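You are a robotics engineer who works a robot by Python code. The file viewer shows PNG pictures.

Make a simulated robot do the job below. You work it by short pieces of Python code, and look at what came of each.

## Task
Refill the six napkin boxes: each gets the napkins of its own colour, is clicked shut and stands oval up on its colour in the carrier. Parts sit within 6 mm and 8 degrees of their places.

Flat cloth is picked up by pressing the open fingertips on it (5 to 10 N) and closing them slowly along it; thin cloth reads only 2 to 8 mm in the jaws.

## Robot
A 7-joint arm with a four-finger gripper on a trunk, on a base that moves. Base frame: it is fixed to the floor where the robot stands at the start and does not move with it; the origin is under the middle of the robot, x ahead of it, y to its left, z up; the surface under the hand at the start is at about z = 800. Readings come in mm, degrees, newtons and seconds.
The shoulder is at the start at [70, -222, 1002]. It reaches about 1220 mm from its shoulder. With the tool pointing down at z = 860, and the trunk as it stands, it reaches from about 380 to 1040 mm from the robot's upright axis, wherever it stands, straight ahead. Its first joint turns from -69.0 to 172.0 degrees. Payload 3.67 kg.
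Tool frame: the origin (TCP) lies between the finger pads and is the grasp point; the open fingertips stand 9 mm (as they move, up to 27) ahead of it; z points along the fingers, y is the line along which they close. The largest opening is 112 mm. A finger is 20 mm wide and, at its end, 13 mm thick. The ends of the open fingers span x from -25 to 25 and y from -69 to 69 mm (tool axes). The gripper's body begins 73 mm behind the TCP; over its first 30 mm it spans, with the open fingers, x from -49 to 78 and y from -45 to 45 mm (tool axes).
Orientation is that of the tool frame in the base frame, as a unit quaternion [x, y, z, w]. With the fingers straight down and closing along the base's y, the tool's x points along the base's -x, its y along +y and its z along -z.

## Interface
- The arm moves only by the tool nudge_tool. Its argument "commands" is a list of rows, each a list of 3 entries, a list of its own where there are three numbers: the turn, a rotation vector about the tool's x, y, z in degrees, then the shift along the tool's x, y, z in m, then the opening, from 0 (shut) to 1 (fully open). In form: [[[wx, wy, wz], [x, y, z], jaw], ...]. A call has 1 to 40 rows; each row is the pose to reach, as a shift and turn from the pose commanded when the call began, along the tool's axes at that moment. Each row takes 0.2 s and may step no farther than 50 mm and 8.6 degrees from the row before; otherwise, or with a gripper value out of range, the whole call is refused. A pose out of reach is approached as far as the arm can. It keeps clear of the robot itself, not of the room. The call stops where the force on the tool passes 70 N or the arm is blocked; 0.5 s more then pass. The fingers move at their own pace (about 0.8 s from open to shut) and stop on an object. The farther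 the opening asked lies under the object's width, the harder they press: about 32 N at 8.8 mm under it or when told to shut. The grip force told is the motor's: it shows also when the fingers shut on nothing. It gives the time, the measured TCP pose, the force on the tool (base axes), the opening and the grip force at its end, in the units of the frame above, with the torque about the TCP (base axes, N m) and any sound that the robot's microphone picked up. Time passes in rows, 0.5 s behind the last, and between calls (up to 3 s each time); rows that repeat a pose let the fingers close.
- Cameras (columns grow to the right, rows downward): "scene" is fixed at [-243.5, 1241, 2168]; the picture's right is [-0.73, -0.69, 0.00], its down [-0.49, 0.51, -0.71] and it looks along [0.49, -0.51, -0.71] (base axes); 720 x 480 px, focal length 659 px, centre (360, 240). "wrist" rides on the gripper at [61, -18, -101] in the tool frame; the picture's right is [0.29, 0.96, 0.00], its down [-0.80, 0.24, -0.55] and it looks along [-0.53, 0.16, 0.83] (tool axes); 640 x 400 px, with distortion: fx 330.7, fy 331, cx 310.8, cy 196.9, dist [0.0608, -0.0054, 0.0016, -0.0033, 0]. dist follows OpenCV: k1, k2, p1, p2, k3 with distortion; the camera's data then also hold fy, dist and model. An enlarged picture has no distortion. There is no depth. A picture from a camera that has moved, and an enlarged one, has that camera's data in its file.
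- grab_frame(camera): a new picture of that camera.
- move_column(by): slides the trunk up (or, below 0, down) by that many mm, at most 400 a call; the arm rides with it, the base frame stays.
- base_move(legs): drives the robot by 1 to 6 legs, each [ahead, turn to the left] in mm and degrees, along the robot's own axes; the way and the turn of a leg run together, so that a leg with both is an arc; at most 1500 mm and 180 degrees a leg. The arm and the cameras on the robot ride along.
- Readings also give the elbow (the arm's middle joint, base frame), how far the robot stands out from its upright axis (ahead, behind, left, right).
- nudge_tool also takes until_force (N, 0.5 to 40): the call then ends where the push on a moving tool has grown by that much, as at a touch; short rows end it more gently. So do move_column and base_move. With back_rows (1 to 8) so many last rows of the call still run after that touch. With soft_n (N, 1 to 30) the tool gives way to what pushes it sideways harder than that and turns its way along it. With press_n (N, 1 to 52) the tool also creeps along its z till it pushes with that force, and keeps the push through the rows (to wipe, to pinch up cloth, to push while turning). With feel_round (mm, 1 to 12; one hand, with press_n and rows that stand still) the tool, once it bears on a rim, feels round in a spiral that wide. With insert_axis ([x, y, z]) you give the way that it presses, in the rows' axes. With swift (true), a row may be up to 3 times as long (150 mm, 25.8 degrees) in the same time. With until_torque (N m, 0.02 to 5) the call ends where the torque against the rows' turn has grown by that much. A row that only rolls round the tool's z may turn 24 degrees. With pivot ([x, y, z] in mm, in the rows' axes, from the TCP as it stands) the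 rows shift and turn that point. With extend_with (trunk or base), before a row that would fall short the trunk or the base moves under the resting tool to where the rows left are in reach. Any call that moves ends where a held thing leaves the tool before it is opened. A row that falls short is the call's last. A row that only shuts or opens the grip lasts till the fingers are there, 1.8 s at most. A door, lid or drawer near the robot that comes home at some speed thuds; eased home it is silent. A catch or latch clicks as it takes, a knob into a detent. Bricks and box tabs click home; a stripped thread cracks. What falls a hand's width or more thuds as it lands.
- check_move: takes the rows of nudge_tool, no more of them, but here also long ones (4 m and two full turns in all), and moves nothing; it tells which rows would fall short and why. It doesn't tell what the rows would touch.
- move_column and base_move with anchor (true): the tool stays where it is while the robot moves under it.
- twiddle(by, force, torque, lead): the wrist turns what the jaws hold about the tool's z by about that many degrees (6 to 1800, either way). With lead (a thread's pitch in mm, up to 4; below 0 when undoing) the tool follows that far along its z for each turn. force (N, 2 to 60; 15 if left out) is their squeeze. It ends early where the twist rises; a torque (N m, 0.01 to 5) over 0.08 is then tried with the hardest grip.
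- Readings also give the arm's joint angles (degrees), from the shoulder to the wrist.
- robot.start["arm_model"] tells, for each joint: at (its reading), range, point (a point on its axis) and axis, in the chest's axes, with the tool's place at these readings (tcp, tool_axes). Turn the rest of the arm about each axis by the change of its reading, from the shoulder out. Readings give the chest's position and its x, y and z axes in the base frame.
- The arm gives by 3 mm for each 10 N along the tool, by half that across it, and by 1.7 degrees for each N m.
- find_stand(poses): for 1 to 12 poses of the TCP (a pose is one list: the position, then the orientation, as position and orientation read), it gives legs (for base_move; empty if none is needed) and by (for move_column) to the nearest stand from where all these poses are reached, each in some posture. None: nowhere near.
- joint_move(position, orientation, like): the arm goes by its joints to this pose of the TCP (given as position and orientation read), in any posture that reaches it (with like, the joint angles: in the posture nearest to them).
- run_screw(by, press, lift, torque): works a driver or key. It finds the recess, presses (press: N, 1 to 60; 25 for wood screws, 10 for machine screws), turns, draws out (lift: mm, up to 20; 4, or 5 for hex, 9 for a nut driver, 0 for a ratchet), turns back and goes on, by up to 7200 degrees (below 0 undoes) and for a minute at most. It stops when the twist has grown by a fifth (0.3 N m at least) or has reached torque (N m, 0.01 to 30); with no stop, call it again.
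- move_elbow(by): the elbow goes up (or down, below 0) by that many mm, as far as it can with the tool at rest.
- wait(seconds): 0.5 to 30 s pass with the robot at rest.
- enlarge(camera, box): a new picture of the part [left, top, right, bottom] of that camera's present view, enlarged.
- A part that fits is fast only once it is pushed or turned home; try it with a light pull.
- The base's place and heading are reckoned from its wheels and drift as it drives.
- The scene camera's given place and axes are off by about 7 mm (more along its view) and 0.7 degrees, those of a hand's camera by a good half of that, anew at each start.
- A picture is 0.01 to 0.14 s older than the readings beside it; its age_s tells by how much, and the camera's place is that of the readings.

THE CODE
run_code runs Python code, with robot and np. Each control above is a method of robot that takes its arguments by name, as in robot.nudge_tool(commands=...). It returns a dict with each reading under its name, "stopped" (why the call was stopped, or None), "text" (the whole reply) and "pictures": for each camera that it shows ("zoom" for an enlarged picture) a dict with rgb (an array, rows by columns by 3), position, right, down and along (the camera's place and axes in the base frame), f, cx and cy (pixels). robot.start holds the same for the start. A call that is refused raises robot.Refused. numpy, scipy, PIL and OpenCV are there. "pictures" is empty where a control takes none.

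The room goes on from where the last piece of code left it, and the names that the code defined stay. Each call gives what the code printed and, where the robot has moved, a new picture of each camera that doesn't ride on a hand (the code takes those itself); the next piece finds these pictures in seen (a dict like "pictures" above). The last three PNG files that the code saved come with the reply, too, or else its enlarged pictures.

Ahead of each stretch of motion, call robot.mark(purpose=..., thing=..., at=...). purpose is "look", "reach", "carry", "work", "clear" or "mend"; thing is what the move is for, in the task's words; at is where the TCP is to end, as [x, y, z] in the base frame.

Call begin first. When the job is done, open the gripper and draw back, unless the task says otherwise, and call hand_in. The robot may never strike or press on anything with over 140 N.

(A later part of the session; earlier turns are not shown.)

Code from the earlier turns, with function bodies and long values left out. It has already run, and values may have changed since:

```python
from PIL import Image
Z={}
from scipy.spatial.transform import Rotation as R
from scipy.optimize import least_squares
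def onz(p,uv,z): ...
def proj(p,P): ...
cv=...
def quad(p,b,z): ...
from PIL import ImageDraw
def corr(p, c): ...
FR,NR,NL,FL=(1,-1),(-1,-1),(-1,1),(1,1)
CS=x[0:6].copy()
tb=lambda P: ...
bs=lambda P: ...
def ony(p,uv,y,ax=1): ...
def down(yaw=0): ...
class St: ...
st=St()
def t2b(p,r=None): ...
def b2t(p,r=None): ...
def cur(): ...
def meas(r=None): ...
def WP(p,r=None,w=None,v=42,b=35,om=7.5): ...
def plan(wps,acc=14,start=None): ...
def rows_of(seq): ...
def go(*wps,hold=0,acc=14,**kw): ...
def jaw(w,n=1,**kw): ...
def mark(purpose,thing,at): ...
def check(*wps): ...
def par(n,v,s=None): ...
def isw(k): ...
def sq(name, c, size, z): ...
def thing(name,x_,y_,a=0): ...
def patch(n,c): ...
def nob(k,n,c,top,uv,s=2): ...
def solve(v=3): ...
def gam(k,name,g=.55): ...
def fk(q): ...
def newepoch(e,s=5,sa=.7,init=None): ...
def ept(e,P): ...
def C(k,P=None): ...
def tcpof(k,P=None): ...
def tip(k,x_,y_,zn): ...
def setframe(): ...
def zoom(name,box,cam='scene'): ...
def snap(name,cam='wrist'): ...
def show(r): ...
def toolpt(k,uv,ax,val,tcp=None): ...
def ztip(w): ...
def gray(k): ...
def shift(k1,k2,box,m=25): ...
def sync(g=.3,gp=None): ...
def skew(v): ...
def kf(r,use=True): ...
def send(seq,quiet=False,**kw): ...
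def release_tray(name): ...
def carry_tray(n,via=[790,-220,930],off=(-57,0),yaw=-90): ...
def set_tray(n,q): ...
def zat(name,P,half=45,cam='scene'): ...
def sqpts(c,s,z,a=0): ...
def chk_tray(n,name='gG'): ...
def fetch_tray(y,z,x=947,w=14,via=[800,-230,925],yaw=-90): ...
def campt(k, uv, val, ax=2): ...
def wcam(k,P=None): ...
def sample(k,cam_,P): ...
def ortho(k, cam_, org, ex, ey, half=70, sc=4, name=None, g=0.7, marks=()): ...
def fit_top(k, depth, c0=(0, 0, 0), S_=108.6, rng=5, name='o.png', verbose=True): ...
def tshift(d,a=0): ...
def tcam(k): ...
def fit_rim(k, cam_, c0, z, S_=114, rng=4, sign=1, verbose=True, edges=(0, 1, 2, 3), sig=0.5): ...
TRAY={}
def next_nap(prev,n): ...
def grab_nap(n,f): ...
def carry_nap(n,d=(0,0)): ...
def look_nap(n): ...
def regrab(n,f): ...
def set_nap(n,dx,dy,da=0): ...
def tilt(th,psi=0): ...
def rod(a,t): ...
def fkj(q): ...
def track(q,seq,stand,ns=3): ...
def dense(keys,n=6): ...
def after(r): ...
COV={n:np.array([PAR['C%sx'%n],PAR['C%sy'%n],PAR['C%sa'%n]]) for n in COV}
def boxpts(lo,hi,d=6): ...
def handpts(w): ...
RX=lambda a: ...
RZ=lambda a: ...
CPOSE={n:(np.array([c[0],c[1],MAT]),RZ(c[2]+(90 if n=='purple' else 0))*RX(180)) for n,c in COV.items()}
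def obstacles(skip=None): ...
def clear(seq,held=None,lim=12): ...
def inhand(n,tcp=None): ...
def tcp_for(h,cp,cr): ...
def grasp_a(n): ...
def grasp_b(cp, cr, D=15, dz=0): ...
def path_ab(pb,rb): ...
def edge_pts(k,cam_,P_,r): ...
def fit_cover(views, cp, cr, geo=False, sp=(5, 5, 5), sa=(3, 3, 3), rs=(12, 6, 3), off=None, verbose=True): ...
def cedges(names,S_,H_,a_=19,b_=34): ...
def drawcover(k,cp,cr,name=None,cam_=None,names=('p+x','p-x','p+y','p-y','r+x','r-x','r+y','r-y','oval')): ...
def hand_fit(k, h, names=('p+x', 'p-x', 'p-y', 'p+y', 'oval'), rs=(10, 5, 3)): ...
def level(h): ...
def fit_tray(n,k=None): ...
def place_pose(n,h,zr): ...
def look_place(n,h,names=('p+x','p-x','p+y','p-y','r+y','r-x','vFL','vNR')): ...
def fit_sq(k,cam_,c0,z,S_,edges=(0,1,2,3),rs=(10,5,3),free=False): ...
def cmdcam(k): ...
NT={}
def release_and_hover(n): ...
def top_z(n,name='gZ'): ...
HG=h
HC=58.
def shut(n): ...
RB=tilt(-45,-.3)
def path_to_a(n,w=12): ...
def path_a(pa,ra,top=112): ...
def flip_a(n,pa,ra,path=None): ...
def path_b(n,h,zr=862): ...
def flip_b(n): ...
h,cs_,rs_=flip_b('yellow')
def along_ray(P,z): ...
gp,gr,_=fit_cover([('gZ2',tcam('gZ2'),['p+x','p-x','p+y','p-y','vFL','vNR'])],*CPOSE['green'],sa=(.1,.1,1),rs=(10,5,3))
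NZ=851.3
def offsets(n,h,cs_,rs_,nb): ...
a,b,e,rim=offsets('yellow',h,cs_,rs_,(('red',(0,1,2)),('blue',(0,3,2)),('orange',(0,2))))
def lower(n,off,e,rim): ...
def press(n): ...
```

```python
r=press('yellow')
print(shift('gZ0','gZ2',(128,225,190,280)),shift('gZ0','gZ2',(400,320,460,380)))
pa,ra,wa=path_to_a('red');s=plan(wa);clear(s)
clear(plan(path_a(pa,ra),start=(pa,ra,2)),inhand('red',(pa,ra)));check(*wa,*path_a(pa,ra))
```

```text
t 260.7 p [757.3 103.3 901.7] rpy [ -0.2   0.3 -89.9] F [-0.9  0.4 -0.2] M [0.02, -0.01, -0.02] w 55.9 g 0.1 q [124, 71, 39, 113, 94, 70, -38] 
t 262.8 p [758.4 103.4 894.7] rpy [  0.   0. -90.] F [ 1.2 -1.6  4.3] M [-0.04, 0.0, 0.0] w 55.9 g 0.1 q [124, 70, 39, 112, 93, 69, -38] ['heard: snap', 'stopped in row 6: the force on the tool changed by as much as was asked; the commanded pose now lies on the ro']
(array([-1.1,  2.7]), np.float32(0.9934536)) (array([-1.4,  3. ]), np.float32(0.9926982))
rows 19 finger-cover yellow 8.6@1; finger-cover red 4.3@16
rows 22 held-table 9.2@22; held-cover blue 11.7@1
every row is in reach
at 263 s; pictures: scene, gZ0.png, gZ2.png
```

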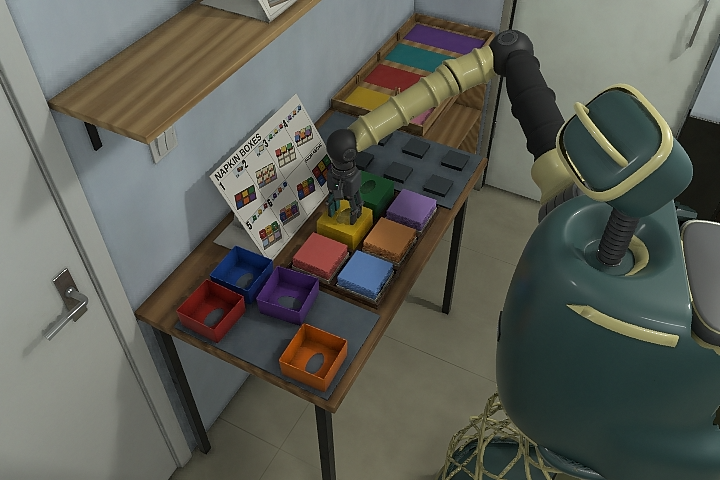

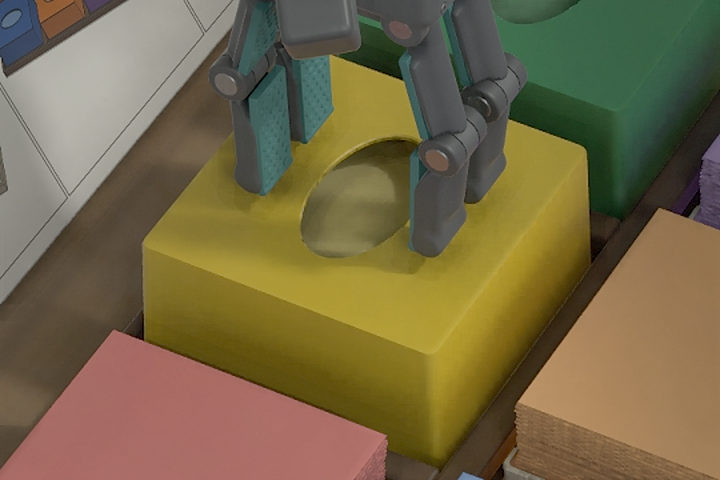

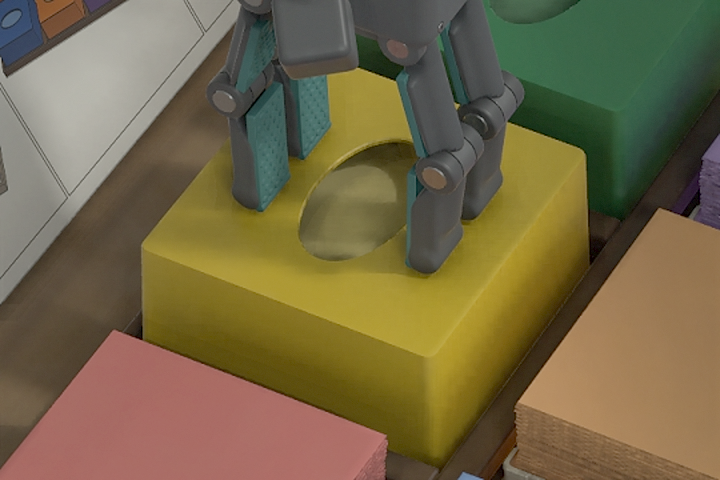

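```python
mark('reach','red cover',pa);go(*wa)
snap('wS');drawcover('wS',*CPOSE['red'],cam_=cmdcam('wS'))
```

```text
t 267.0 p [847.3 549.8 896.4] rpy [ -1.3 -45.2 -91. ] F [-7.7 -9.4 64.8] M [-0.23, 0.92, 0.16] w 12.4 g 0.9 q [102, 0, 45, 63, 109, 100, -22]
at 267 s; pictures: scene, wS.png
```

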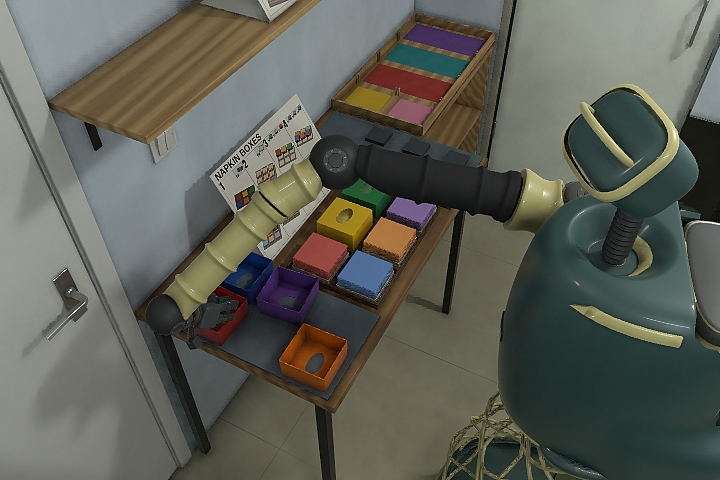

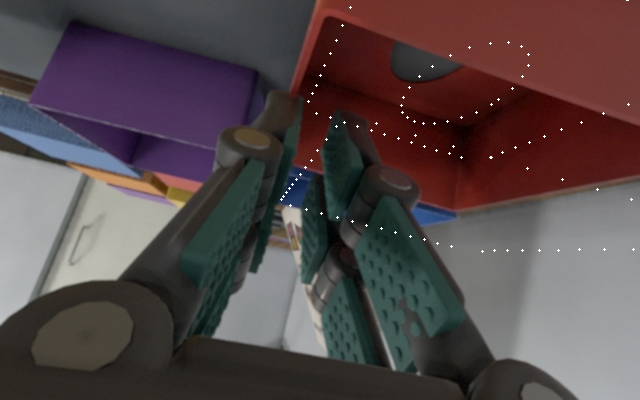

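```python
mark('mend','red cover',pa+[0,0,38])
go(WP(pa+[0,0,38],v=14))
zoom('wS1',[240,0,640,260],'wrist')
names=['r-x','r+y','r-y','r+x']
cp,cr,_=fit_cover([('wS1',cmdcam('wS1'),names)],CPOSE['red'][0]-[5,0,0],CPOSE['red'][1],sa=(.2,.2,2),rs=(20,10,4));drawcover('wS1',cp,cr,'b',cam_=cmdcam('wS1'));print(cp,cr.as_euler('xyz',degrees=True),COV['red'],cur()[0])
zat('gS',[880,540,860],half=60);
```

```text
t 268.2 p [849.3 546.6 907.6] rpy [  0.  -44.7 -91.8] F [-0.2  0.6  0.1] M [-0.01, 0.05, -0.03] w 12.1 g 0.1 q [104, 1, 45, 65, 109, 100, -21] 
cover fit d [8.52, -41.87, -10.53] rot [4.03, -5.44, 6.46] geo [117.05, 57.76, 18.91, 33.97] off [0. 0. 0.] inl 43 / 61
[910.7 492.8 796. ] [-176.1   -5.5    4.3] [907.2 534.7  -2. ] [848.8 546.8 908.6]
at 268 s; pictures: scene, wS1.png, b.png, gS.png
```

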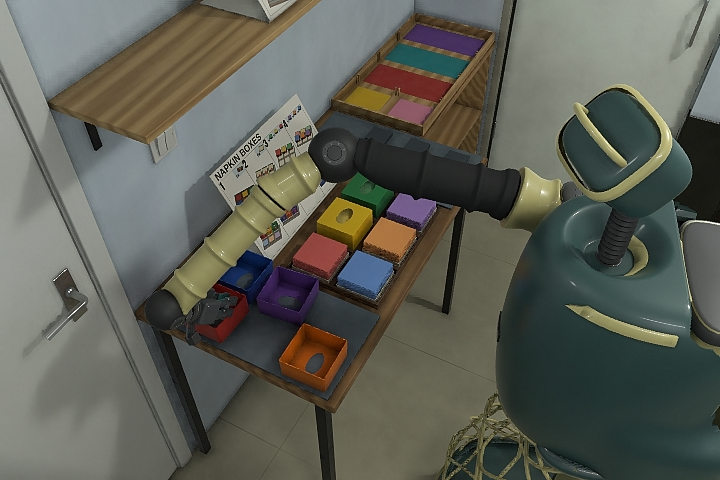

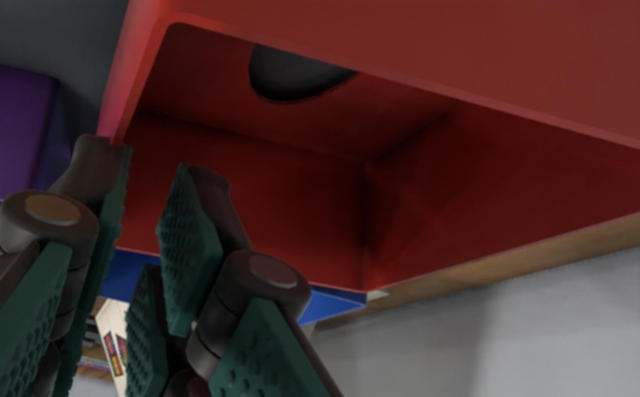

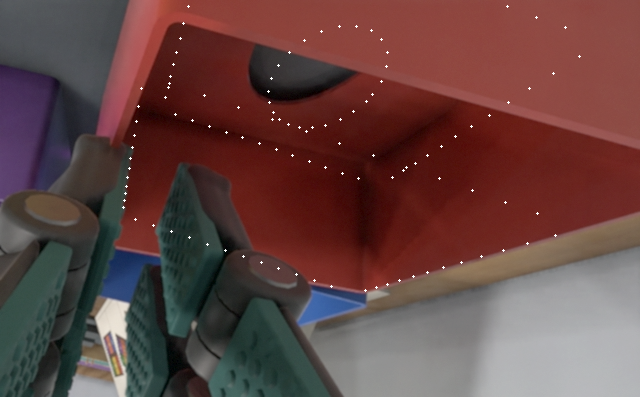

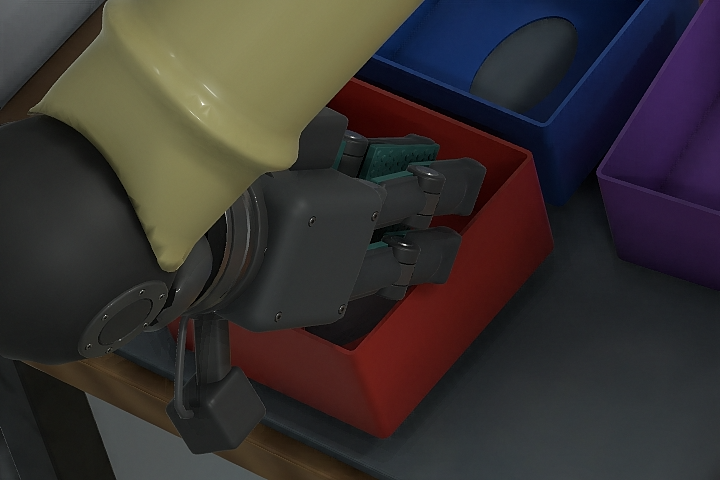

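```python
for z in(862,865,868): print(z,[onz(cmdcam('wS1'),u,z) for u in[(169,15),(118,137),(367,291),(120,249),(636,143)]])
print('scene',[onz(tcam('gS'),u,863.4) for u in[(352,350),(532,152)]]);print('model',sqpts(COV['red'],118.6,863.4,COV['red'][2]))
print('blue NL scene',onz(tcam('gS'),(547,128),863.4),sqpts(COV['blue'],118.6,863.4,COV['blue'][2])[2])
p_,q_=b2t(*Z['gS']['tcp']);w_=12
pts=[(x_,-(w_/2+y_),z_) for x_ in(-25,-5,5,25) for y_,z_ in((0,ztip(w_)),(12.5,ztip(w_)-49.5))]
zat('gS2',[850,550,900],half=36);gam('gS2','b.png',.5);im=Image.open('b.png');d=ImageDraw.Draw(im)
for u,v in proj(tcam('gS2'),p_+q_.apply(pts)): d.ellipse([u-2,v-2,u+2,v+2],fill=(255,255,0))
im.save('b.png');snap('wS');drawcover('wS',*CPOSE['purple'],name='c',cam_=cmdcam('wS'))
```

```text
862 [array([841.4, 577.7, 862. ]), array([838.2, 528.7, 862. ]), array([959.7, 461.4, 862. ]), array([852.8, 428.6, 862. ]), array([937.4, 584.3, 862. ])]
865 [array([841.2, 581.1, 865. ]), array([838.1, 534.1, 865. ]), array([954.6, 469.7, 865. ]), array([852.2, 438.1, 865. ]), array([933.3, 587.4, 865. ])]
868 [array([841. , 584.5, 868. ]), array([838.1, 539.5, 868. ]), array([949.6, 477.9, 868. ]), array([851.5, 447.7, 868. ]), array([929.1, 590.6, 868. ])]
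scene [array([849.2, 589.8, 863.4]), array([843.4, 471.2, 863.4])]
model [[964.4 473.4 863.4]
 [845.9 477.5 863.4]
 [850.  596.  863.4]
 [968.5 591.9 863.4]]
blue NL scene [845.2 457.5 863.4] [846.7 457.1 863.4]
at 268 s; pictures: b.png, wS.png, c.png
```

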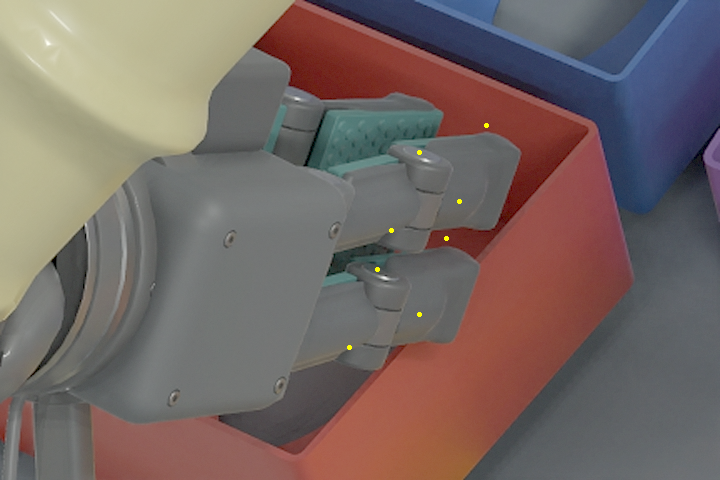

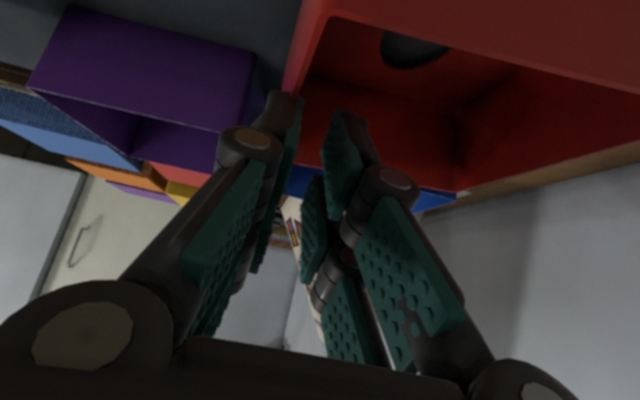

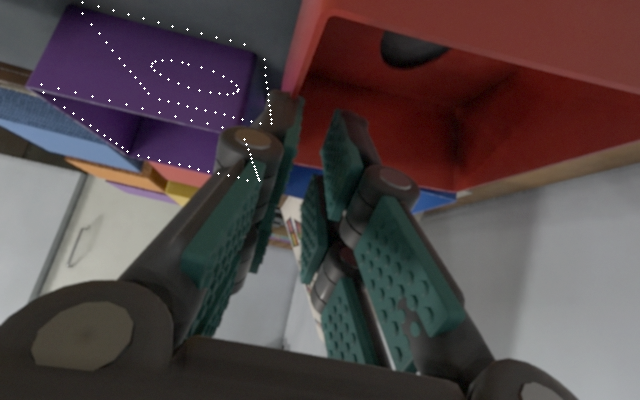

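```python
c=tb(quad(corr(Z['cov'],CS),cv['red'],858)[0]);zat('c_red2',[910.7,531.5,845],half=50)
print([(Z[k]['cx'],Z[k]['cy'],Z[k]['f']) for k in('c_red','c_red2')])
drawcover('c_red',np.r_[COV['red'][:2],805.4],CPOSE['red'][1],'a');drawcover('c_red2',np.r_[COV['red'][:2],805.4],CPOSE['red'][1],'b')
```

```text
[(1427.5, -236.4, 4724.0), (1434.6, -236.4, 4724.0)]
at 268 s; pictures: c_red2.png, a.png, b.png
```

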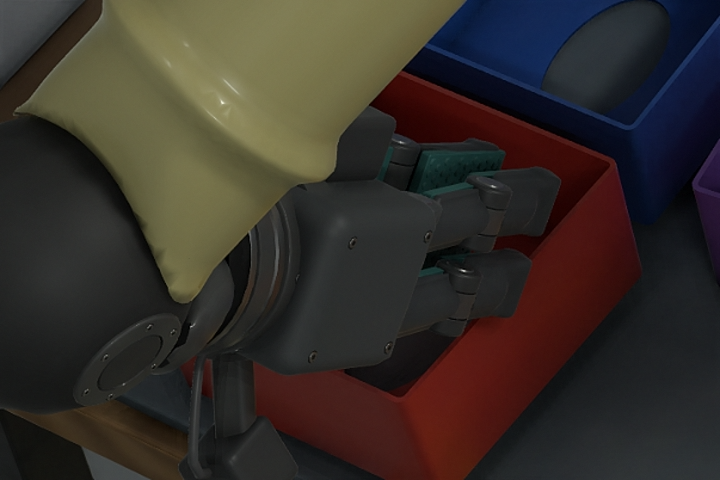

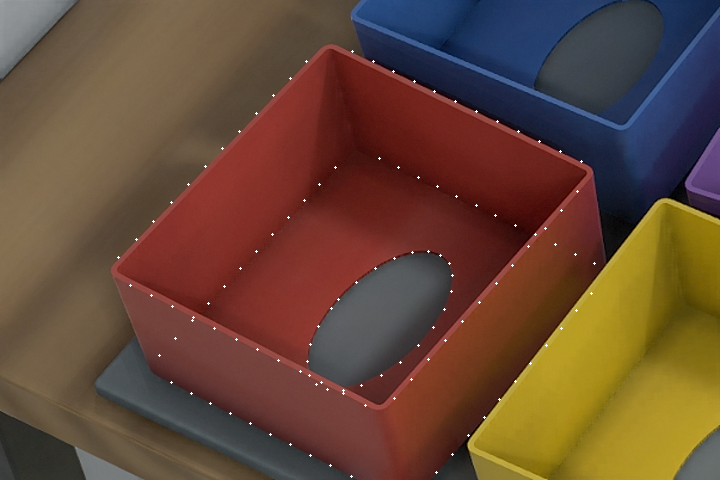

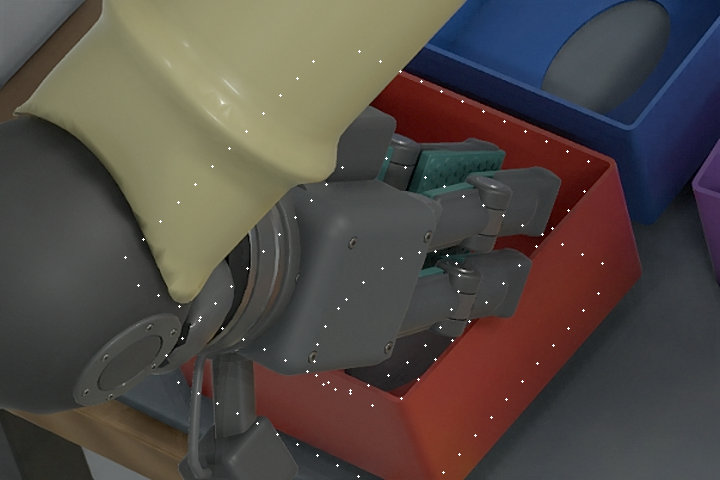

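```python
def upc(c,rim=True,inner=0): 
    s_=(118.6 if rim else 116)-inner;return np.array([c[0]*s_/2,c[1]*s_/2,58 if rim else (2.5 if inner else 0)])
ob=[(cmdcam('wS1'),upc(NL),(169,15)),(cmdcam('wS1'),upc(FR),(367,291)),(cmdcam('wS1'),upc(FR,False,4),(368,162)),(tcam('c_red2'),upc(NL),(401,402)),(tcam('c_red2'),upc(NR),(614,159)),(tcam('c_red2'),upc(NR,False),(642,273)),(tcam('gS'),upc(NL,False),(385,437))]
def f(x_): 
    r_=R.from_rotvec(np.radians(x_[3:]));return np.concatenate([proj(c,x_[:3]+r_.apply(P_))[0]-uv for c,P_,uv in ob])
s=least_squares(f,[905,530,806,0,0,-2]);print(s.x,s.fun);rr=R.from_rotvec(np.radians(s.x[3:]))
print('bottom',[s.x[:3]+rr.apply(upc(c,False)) for c in(FR,NR,NL,FL)]);print('rim',[s.x[:3]+rr.apply(upc(c)) for c in(FR,NR,NL,FL)])
zoom('a1',[270,50,390,150],'wrist');gam('a1','a.png',.5);zat('a2',[845,545,868],half=22);gam('a2','b.png',.5)
```

```text
[889.7 538.  816.3   0.7   6.1  -2.9] [-1.1 -2.   0.6  0.9  1.8 -1.4 -3.3 -5.3  2.3  0.7  2.8 -2.6 -2.   0.7]
bottom [array([944.4, 477.2, 809.7]), array([829.2, 483. , 822. ]), array([835.1, 598.8, 823. ]), array([950.3, 593. , 810.7])]
rim [array([951.7, 475. , 867.2]), array([833.9, 480.9, 879.8]), array([840. , 599.4, 880.8]), array([957.8, 593.4, 868.3])]
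at 268 s; pictures: a.png, a2.png, b.png
```

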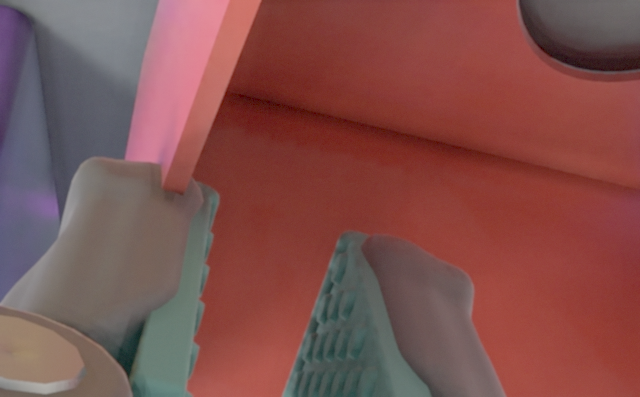

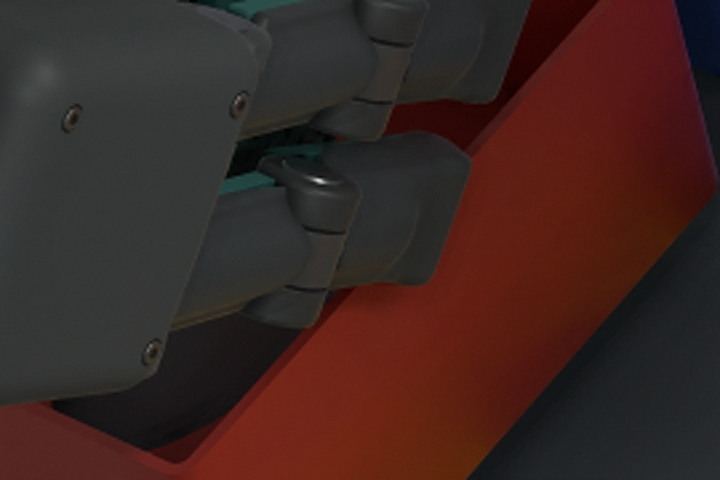

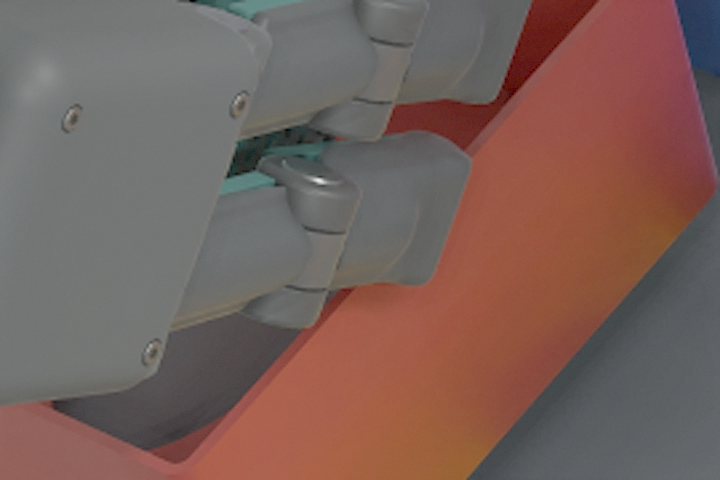

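```python
p,r_=cur();PV=np.array([22,-10,23.]);piv=p+r_.apply(PV)-[0,0,10.5]
def about(piv,PV,th,psi=-2): r2=tilt(th,psi);return piv-r2.apply(PV),r2
mark('mend','red cover',about(piv,PV,-15)[0])
seq=plan([WP(p-[0,0,10.5],v=5)])+[(*about(piv,PV,th),12) for th in np.arange(-43,-14,3.)]
clear(seq[-1:]);r=send(seq,until_force=15)
zoom('a1',[270,50,390,150],'wrist');gam('a1','a.png',.5);zat('a2',[870,540,850],half=50);drawcover('a2',np.r_[COV['red'][:2],805.4],CPOSE['red'][1],'b')
```

```text
rows 1 finger-cover red 4.3@1
t 271.3 p [847.  532.  895.7] rpy [  0.1 -15.9 -91.7] F [ 0.2 -0.1  2.5] M [-0.15, 0.0, 0.02] w 12.1 g 0.1 q [106, 17, 53, 80, 107, 77, -18]
at 271 s; pictures: scene, a.png, a2.png, b.png
```

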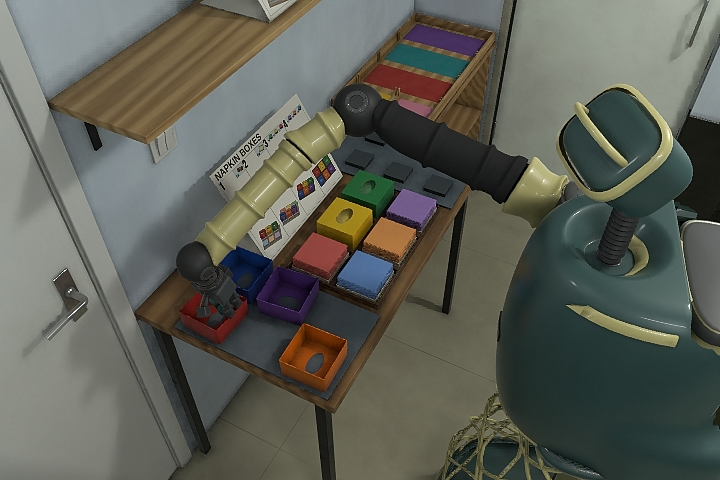

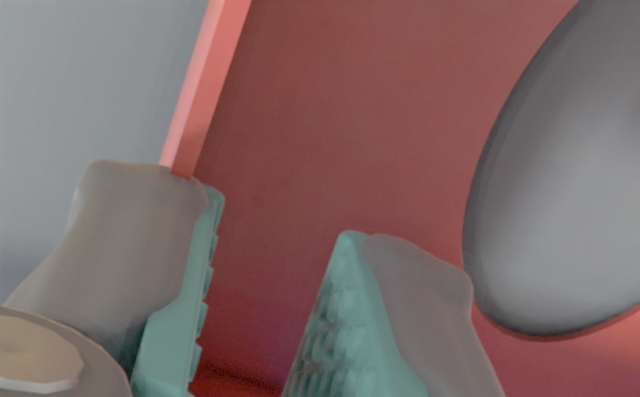

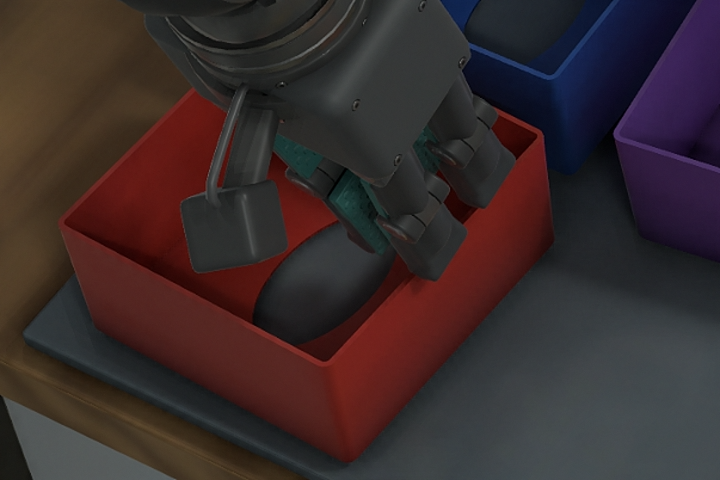

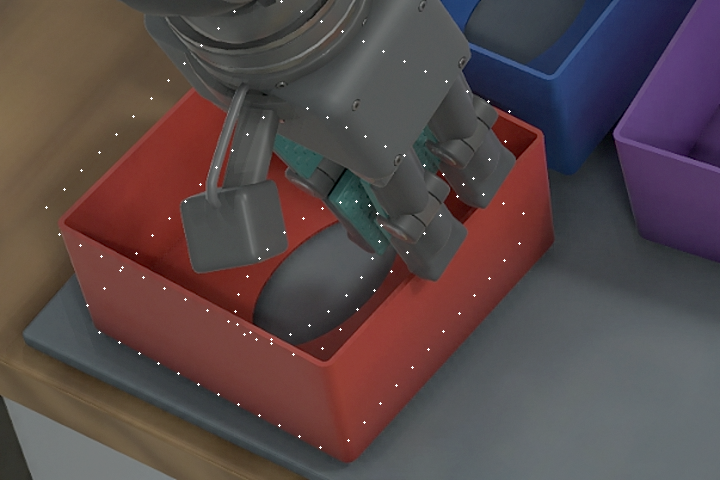

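```python
def red_pose(k,obs):
    def f(x_):
        r_=R.from_rotvec(np.radians(x_[3:]));P_=x_[:3]+r_.apply([upc(c,False) for c in(FR,NR,NL,FL)])
        return np.r_[np.concatenate([proj(tcam(k),x_[:3]+r_.apply(Q))[0]-uv for Q,uv in obs]),(P_[:,2].min()-805.4)*3]
    s=least_squares(f,[900,534,806,0.5,0.5,-2]);print(s.x,s.fun)
red_pose('a2',[(upc(NL),(329,368)),(upc(FL),(59,223)),(upc(NR),(544,129)),(upc(NL,False),(347,464)),(upc(NR,False),(554,243)),(upc(FL,False),(96,330))])
seq=[(*about(piv,PV,th),12) for th in np.arange(-14,-3.9,2.)]
r=send(seq,until_force=12)
zoom('a1',[270,50,390,150],'wrist');gam('a1','a.png',.5);zat('a3',[870,540,850],half=50);gam('a3','b.png',.6)
```

```text
[896.3 538.1 807.9   2.1   0.4  -2.6] [-1.7 -3.1 -1.5  1.3 -0.1  5.   3.8  1.   2.7 -2.8 -3.2 -1.6 -0.2]
t 272.8 p [848.9 525.8 891.8] rpy [ -0.   -4.4 -92.1] F [-1.2 -0.1  6.1] M [-0.25, 0.08, -0.04] w 12.1 g 0.3 q [105, 23, 56, 85, 107, 68, -18]
at 273 s; pictures: scene, a.png, a3.png, b.png
```

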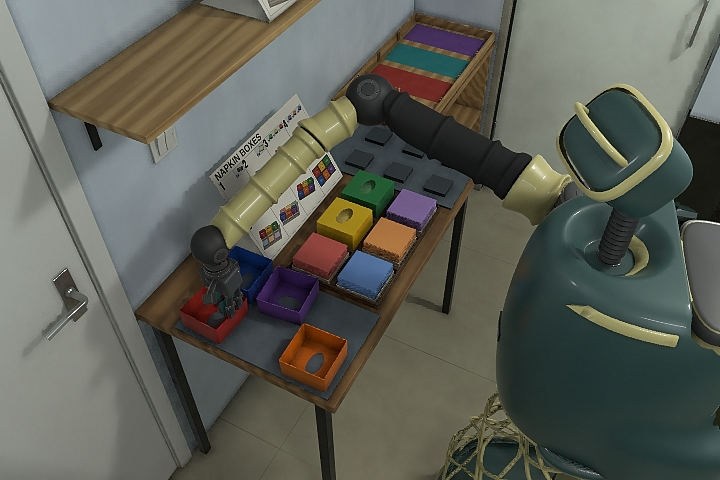

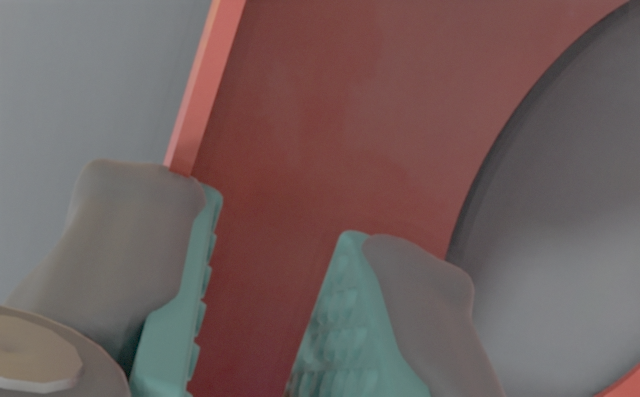

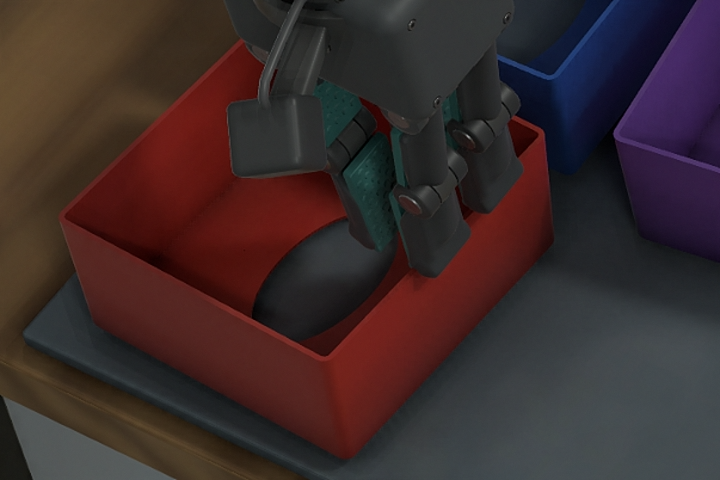

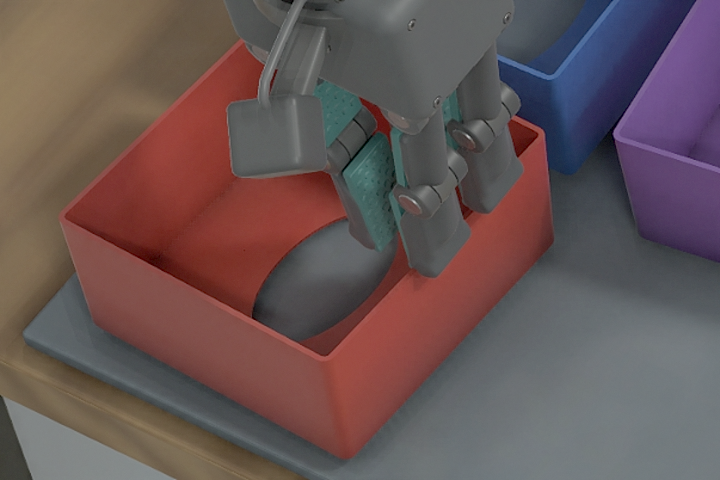

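```python
seq=[(*about(piv,PV,th),12) for th in np.arange(-3,6.1,1.5)]
r=send(seq,until_force=18)
zoom('a1',[270,50,390,150],'wrist');gam('a1','a.png',.5);zat('a3',[870,540,850],half=50);gam('a3','b.png',.6);zat('a4',[840,530,865],half=20);gam('a4','a4.png',.5)
```

```text
t 274.5 p [847.4 523.1 892.7] rpy [ -0.2   5.7 -91.9] F [-1.7  0.5 13.2] M [-0.18, 0.2, -0.02] w 12.1 g 0.2 q [104, 28, 58, 88, 107, 61, -20]
at 275 s; pictures: scene, a3.png, b.png, a4.png
```

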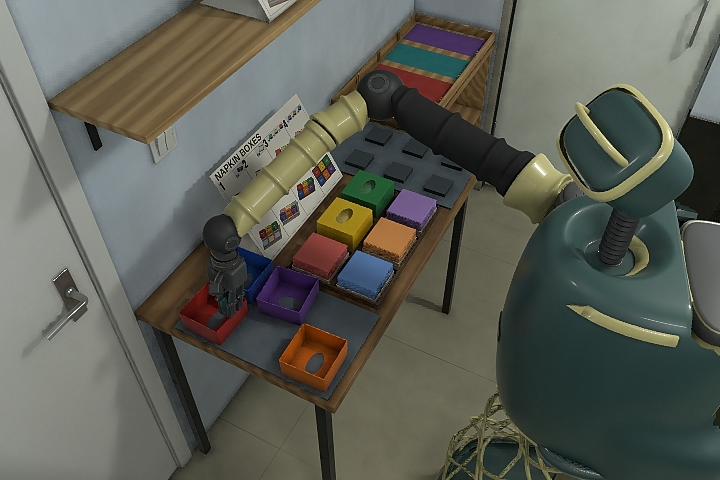

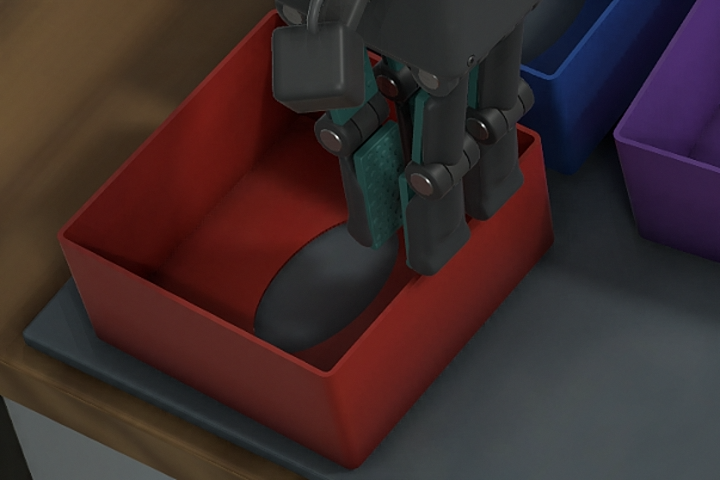

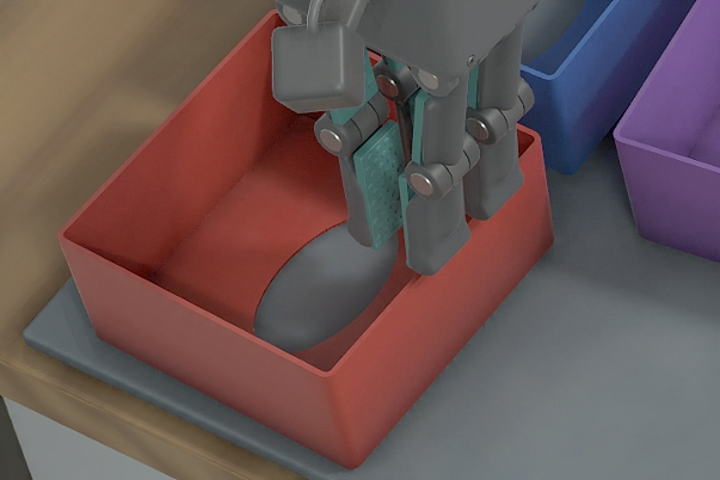

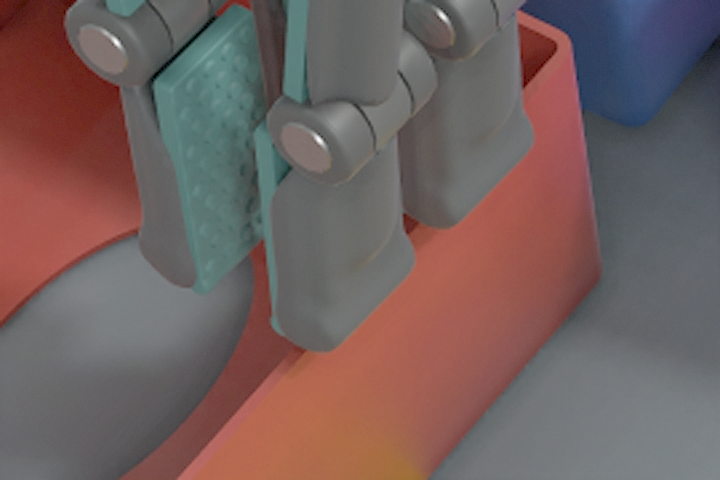

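```python
go(WP(cur()[0]+[0,0,24],v=5))
zat('a5',[870,540,850],half=50);print(shift('a3','a5',(40,200,110,300)),shift('a3','a5',(300,350,380,470)))
snap('wS')
cp,cr,_=fit_cover([('a5',tcam('a5'),['r-x','r+y','r+x','p-x','p+y'])],np.array([895,538,805.4]),RZ(-2.6)*RX(180),sp=(5,5,.1),sa=(.1,.1,2),rs=(10,5,3));drawcover('a5',cp,cr,'b');print(cp,cr.as_euler('xyz',degrees=True))
drawcover('wS',cp+[0,0,1],cr,'c',cam_=cmdcam('wS'))
```

```text
t 276.2 p [847.5 521.3 909.3] rpy [  0.1   5.9 -91.8] F [ 0.1  0.6 -0.8] M [-0.04, 0.01, -0.02] w 12.1 g 0.0 q [105, 29, 59, 89, 107, 62, -20] 
(array([ 4.3, -2. ]), np.float32(0.88677657)) (array([-17.2, -24.5]), np.float32(0.6718666))
cover fit d [-0.11, -0.91, 0.01] rot [-2.41, 0.01, 0.58] geo [117.05, 57.76, 18.91, 33.97] off [0. 0. 0.] inl 25 / 50
[894.9 537.1 805.4] [177.6  -0.1  -2. ]
at 276 s; pictures: scene, wS.png, b.png, c.png
```

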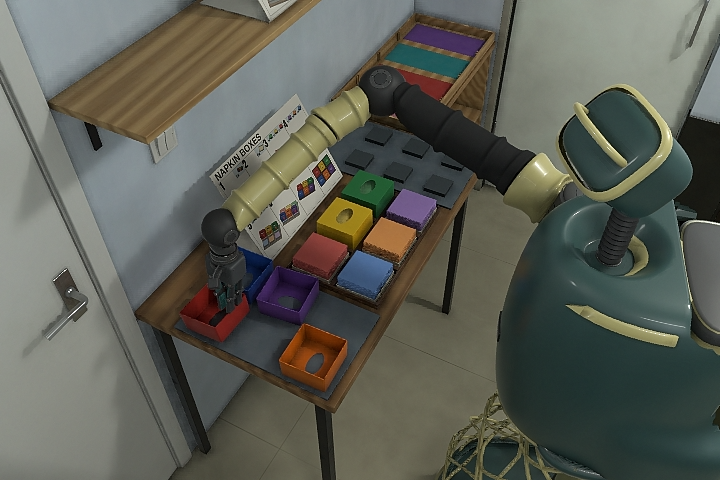

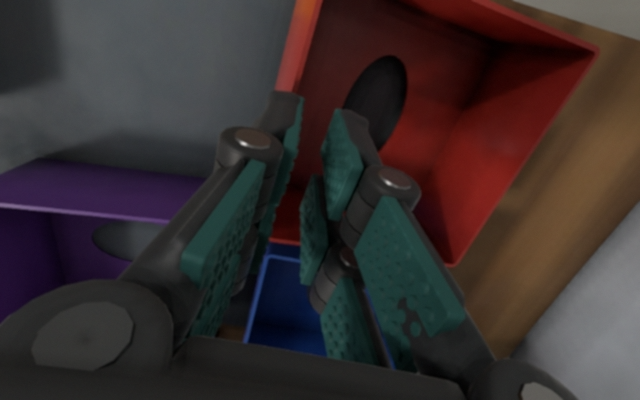

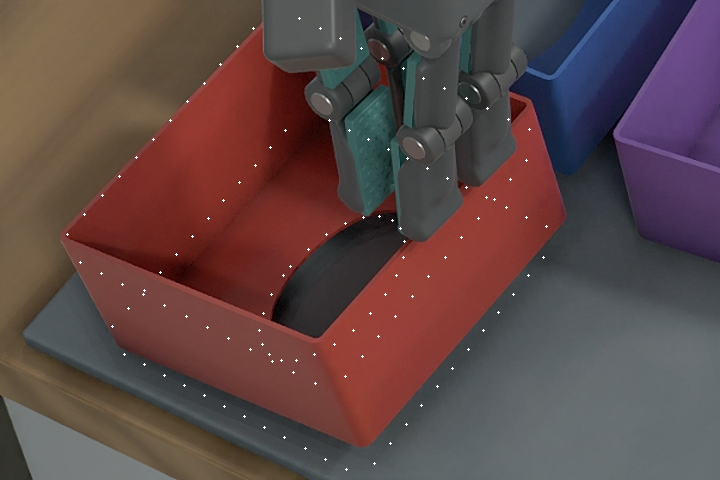

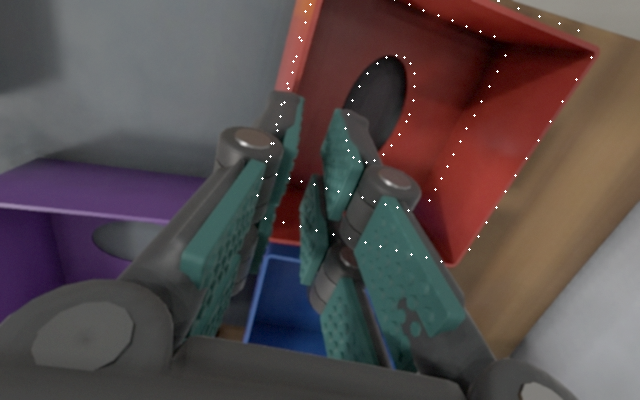

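```python
red_pose('a5',[(upc(NL),(318,342)),(upc(FL),(61,237)),(upc(NR),(531,97)),(upc(NL,False),(363,448)),(upc(NR,False),(567,215)),(upc(FL,False),(118,347))])
zoom('a1',[235,60,355,160],'wrist');gam('a1','a.png',.5);zoom('a2',[215,180,345,290],'wrist');gam('a2','b.png',.45);zat('a4',[840,525,882],half=16);gam('a4','c.png',.5)
print(cur()[0],meas()[0],robot.wait(seconds=.5)['text'])
```

```text
[887.7 537.5 815.1   0.3   9.6  -2.1] [-1.3 -1.5 -2.6  0.7  0.2  3.3  2.7 -0.2  1.8 -1.4 -0.7 -1.  -0.2]
[847.9 521.7 910.4] [847.5 521.3 909.3] t: 276.7
position: [662.1, 733.4, 909.1]
orientation: [0.614, 0.788, 0.032, -0.04]
force: [-0.6, -0.1, -0.3]
mean force: [-0.14, 0.52, -0.41]
wrist_torque: [-0.02, 0.03, 0.0]
gripper_width: 12.1
grip_force: 0.4
joint angles: [105.2, 29.0, 58.8, 88.8, 107.3, 61.8, -20.3]
elbow: [593.8, 271.1, 1309.2]
trunk travel left (down, up): [-650.0, 190.0]
robot x, y, heading: [-93.4, 371.9, 31.7]
stands out: [890.0, 280.0, 300.0, 544.0]
chest position: [-90.5, 373.3, 1201.2]
chest axes: [[0.8511, 0.525, -0.0002], [-0.525, 0.8511, 0.0004], [0.0004, -0.0002, 1.0]]
at 277 s; pictures: scene, b.png, a4.png, c.png
```

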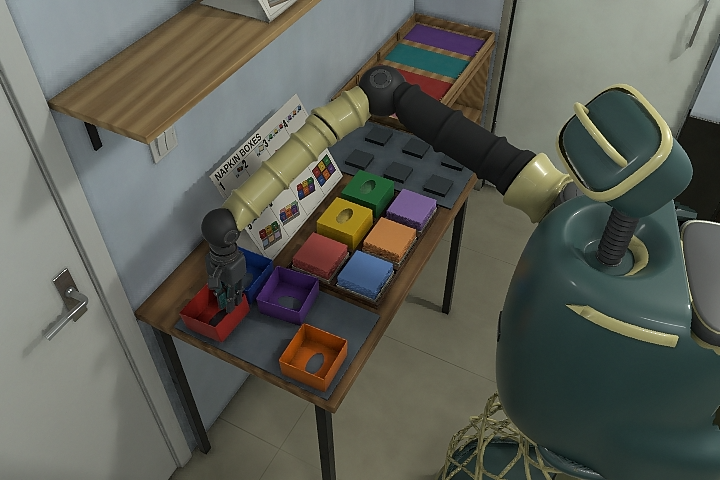

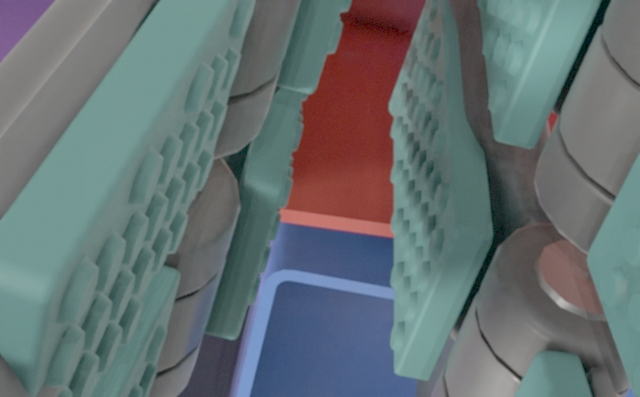

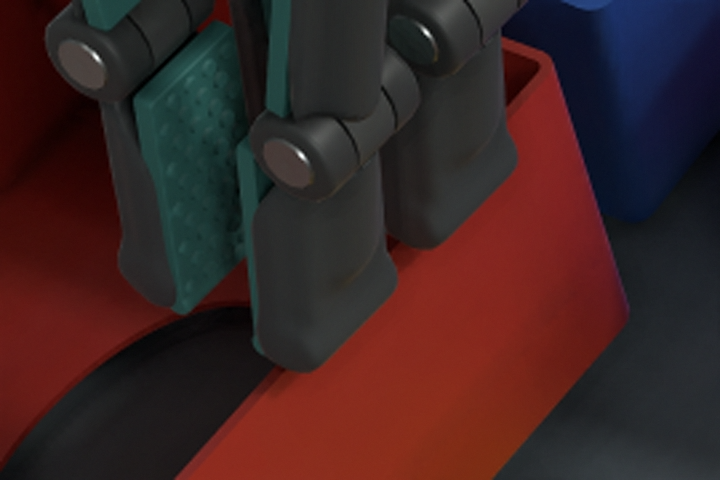

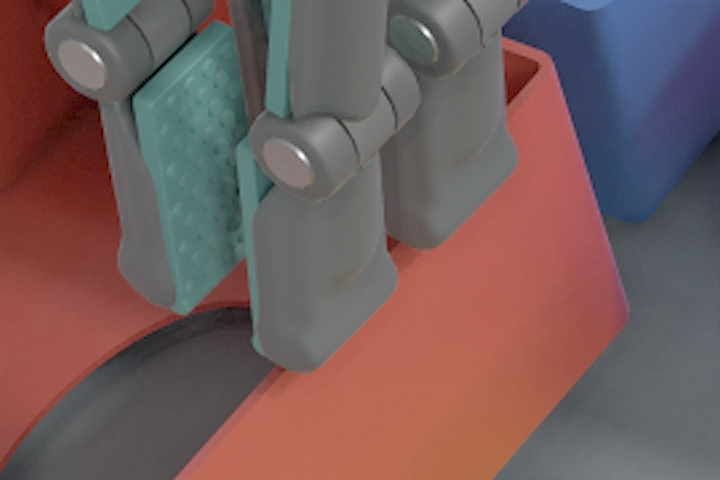

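```python
p,r_=cur();PV=np.array([-20,-10,25.]);piv=p+r_.apply(PV)-[0,0,13]
RY=lambda a:R.from_euler('y',a,degrees=True)
def lean(a,dz=0): r2=RZ(-2)*RY(a)*RZ(2)*r_;return piv+[0,0,dz]-r2.apply(PV),r2,12
seq=[lean(-a,max(0,13-a*1.3)) for a in np.arange(2,31,3.)]
CPOSE['red']=(np.array([895,538,806.5]),RZ(-2.3)*RX(180));clear(seq[-1:])
mark('mend','red cover',seq[-1][0])
r=send(seq,until_force=8)
zat('a5',[870,540,850],half=50);drawcover('a5',np.array([895,538,805.4]),RZ(-2.3)*RX(180),'b');zoom('a1',[235,60,355,160],'wrist');gam('a1','a.png',.5)
```

```text
rows 1 finger-cover red 2.7@1
t 279.2 p [833.5 522.3 898.9] rpy [ 28.9   5.5 -88.9] F [-0.7  0.1 -1.2] M [0.02, -0.01, -0.02] w 12.1 g 0.0 q [112, 27, 48, 106, 67, 52, 16]
at 279 s; pictures: scene, b.png, a1.png, a.png
```

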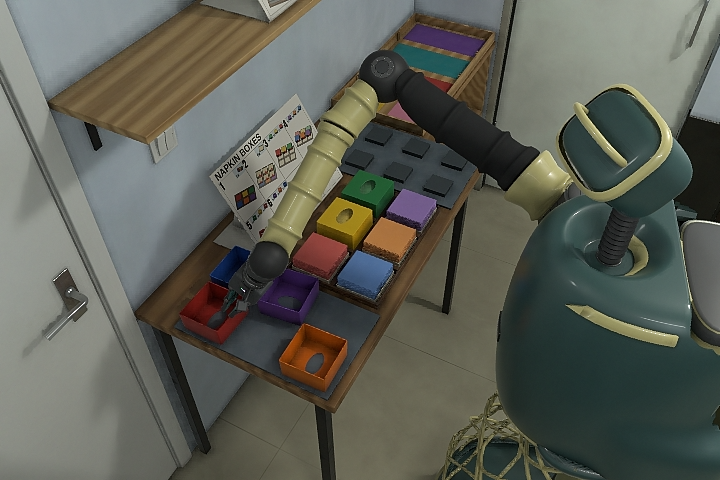

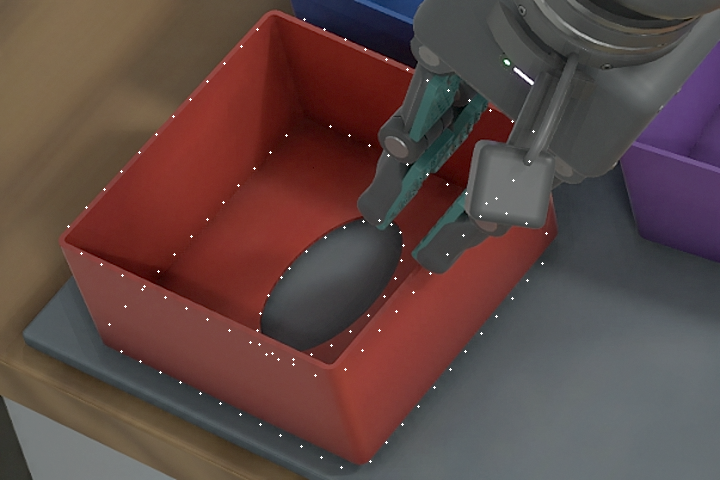

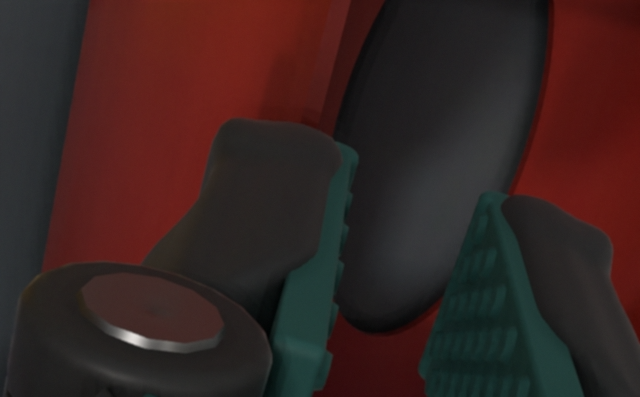

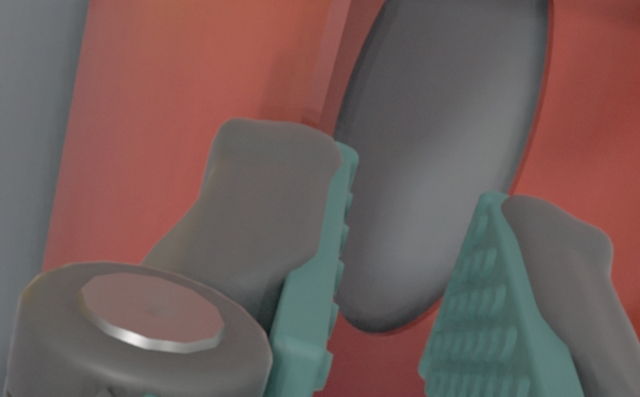

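```python
def red_fit(k):
    cp,cr,_=fit_cover([(k,tcam(k),['r-x','r+y','r+x','r-y','p-x','p+y','vFL'])],np.array([894,538,806]),RZ(-2.3)*RX(180),sp=(5,5,1),sa=(3,5,2),rs=(12,6,3));drawcover(k,cp,cr,'b');print(cp,(cr*RX(180)).as_euler('xyz',degrees=True));return cp,cr
red_fit('a5');red_fit('a3');
zoom('a2',[215,150,345,290],'wrist');gam('a2','c.png',.45)
```

```text
cover fit d [4.83, -3.96, -4.79] rot [1.17, 0.71, 1.92] geo [117.05, 57.76, 18.91, 33.97] off [0. 0. 0.] inl 107 / 131
[898.8 534.  801.2] [ 1.1  0.7 -0.4]
cover fit d [13.51, -13.11, -19.95] rot [-0.31, 0.47, -0.19] geo [117.05, 57.76, 18.91, 33.97] off [0. 0. 0.] inl 100 / 119
[907.5 524.9 786. ] [-0.3  0.5 -2.5]
at 279 s; pictures: b.png, a2.png, c.png
```

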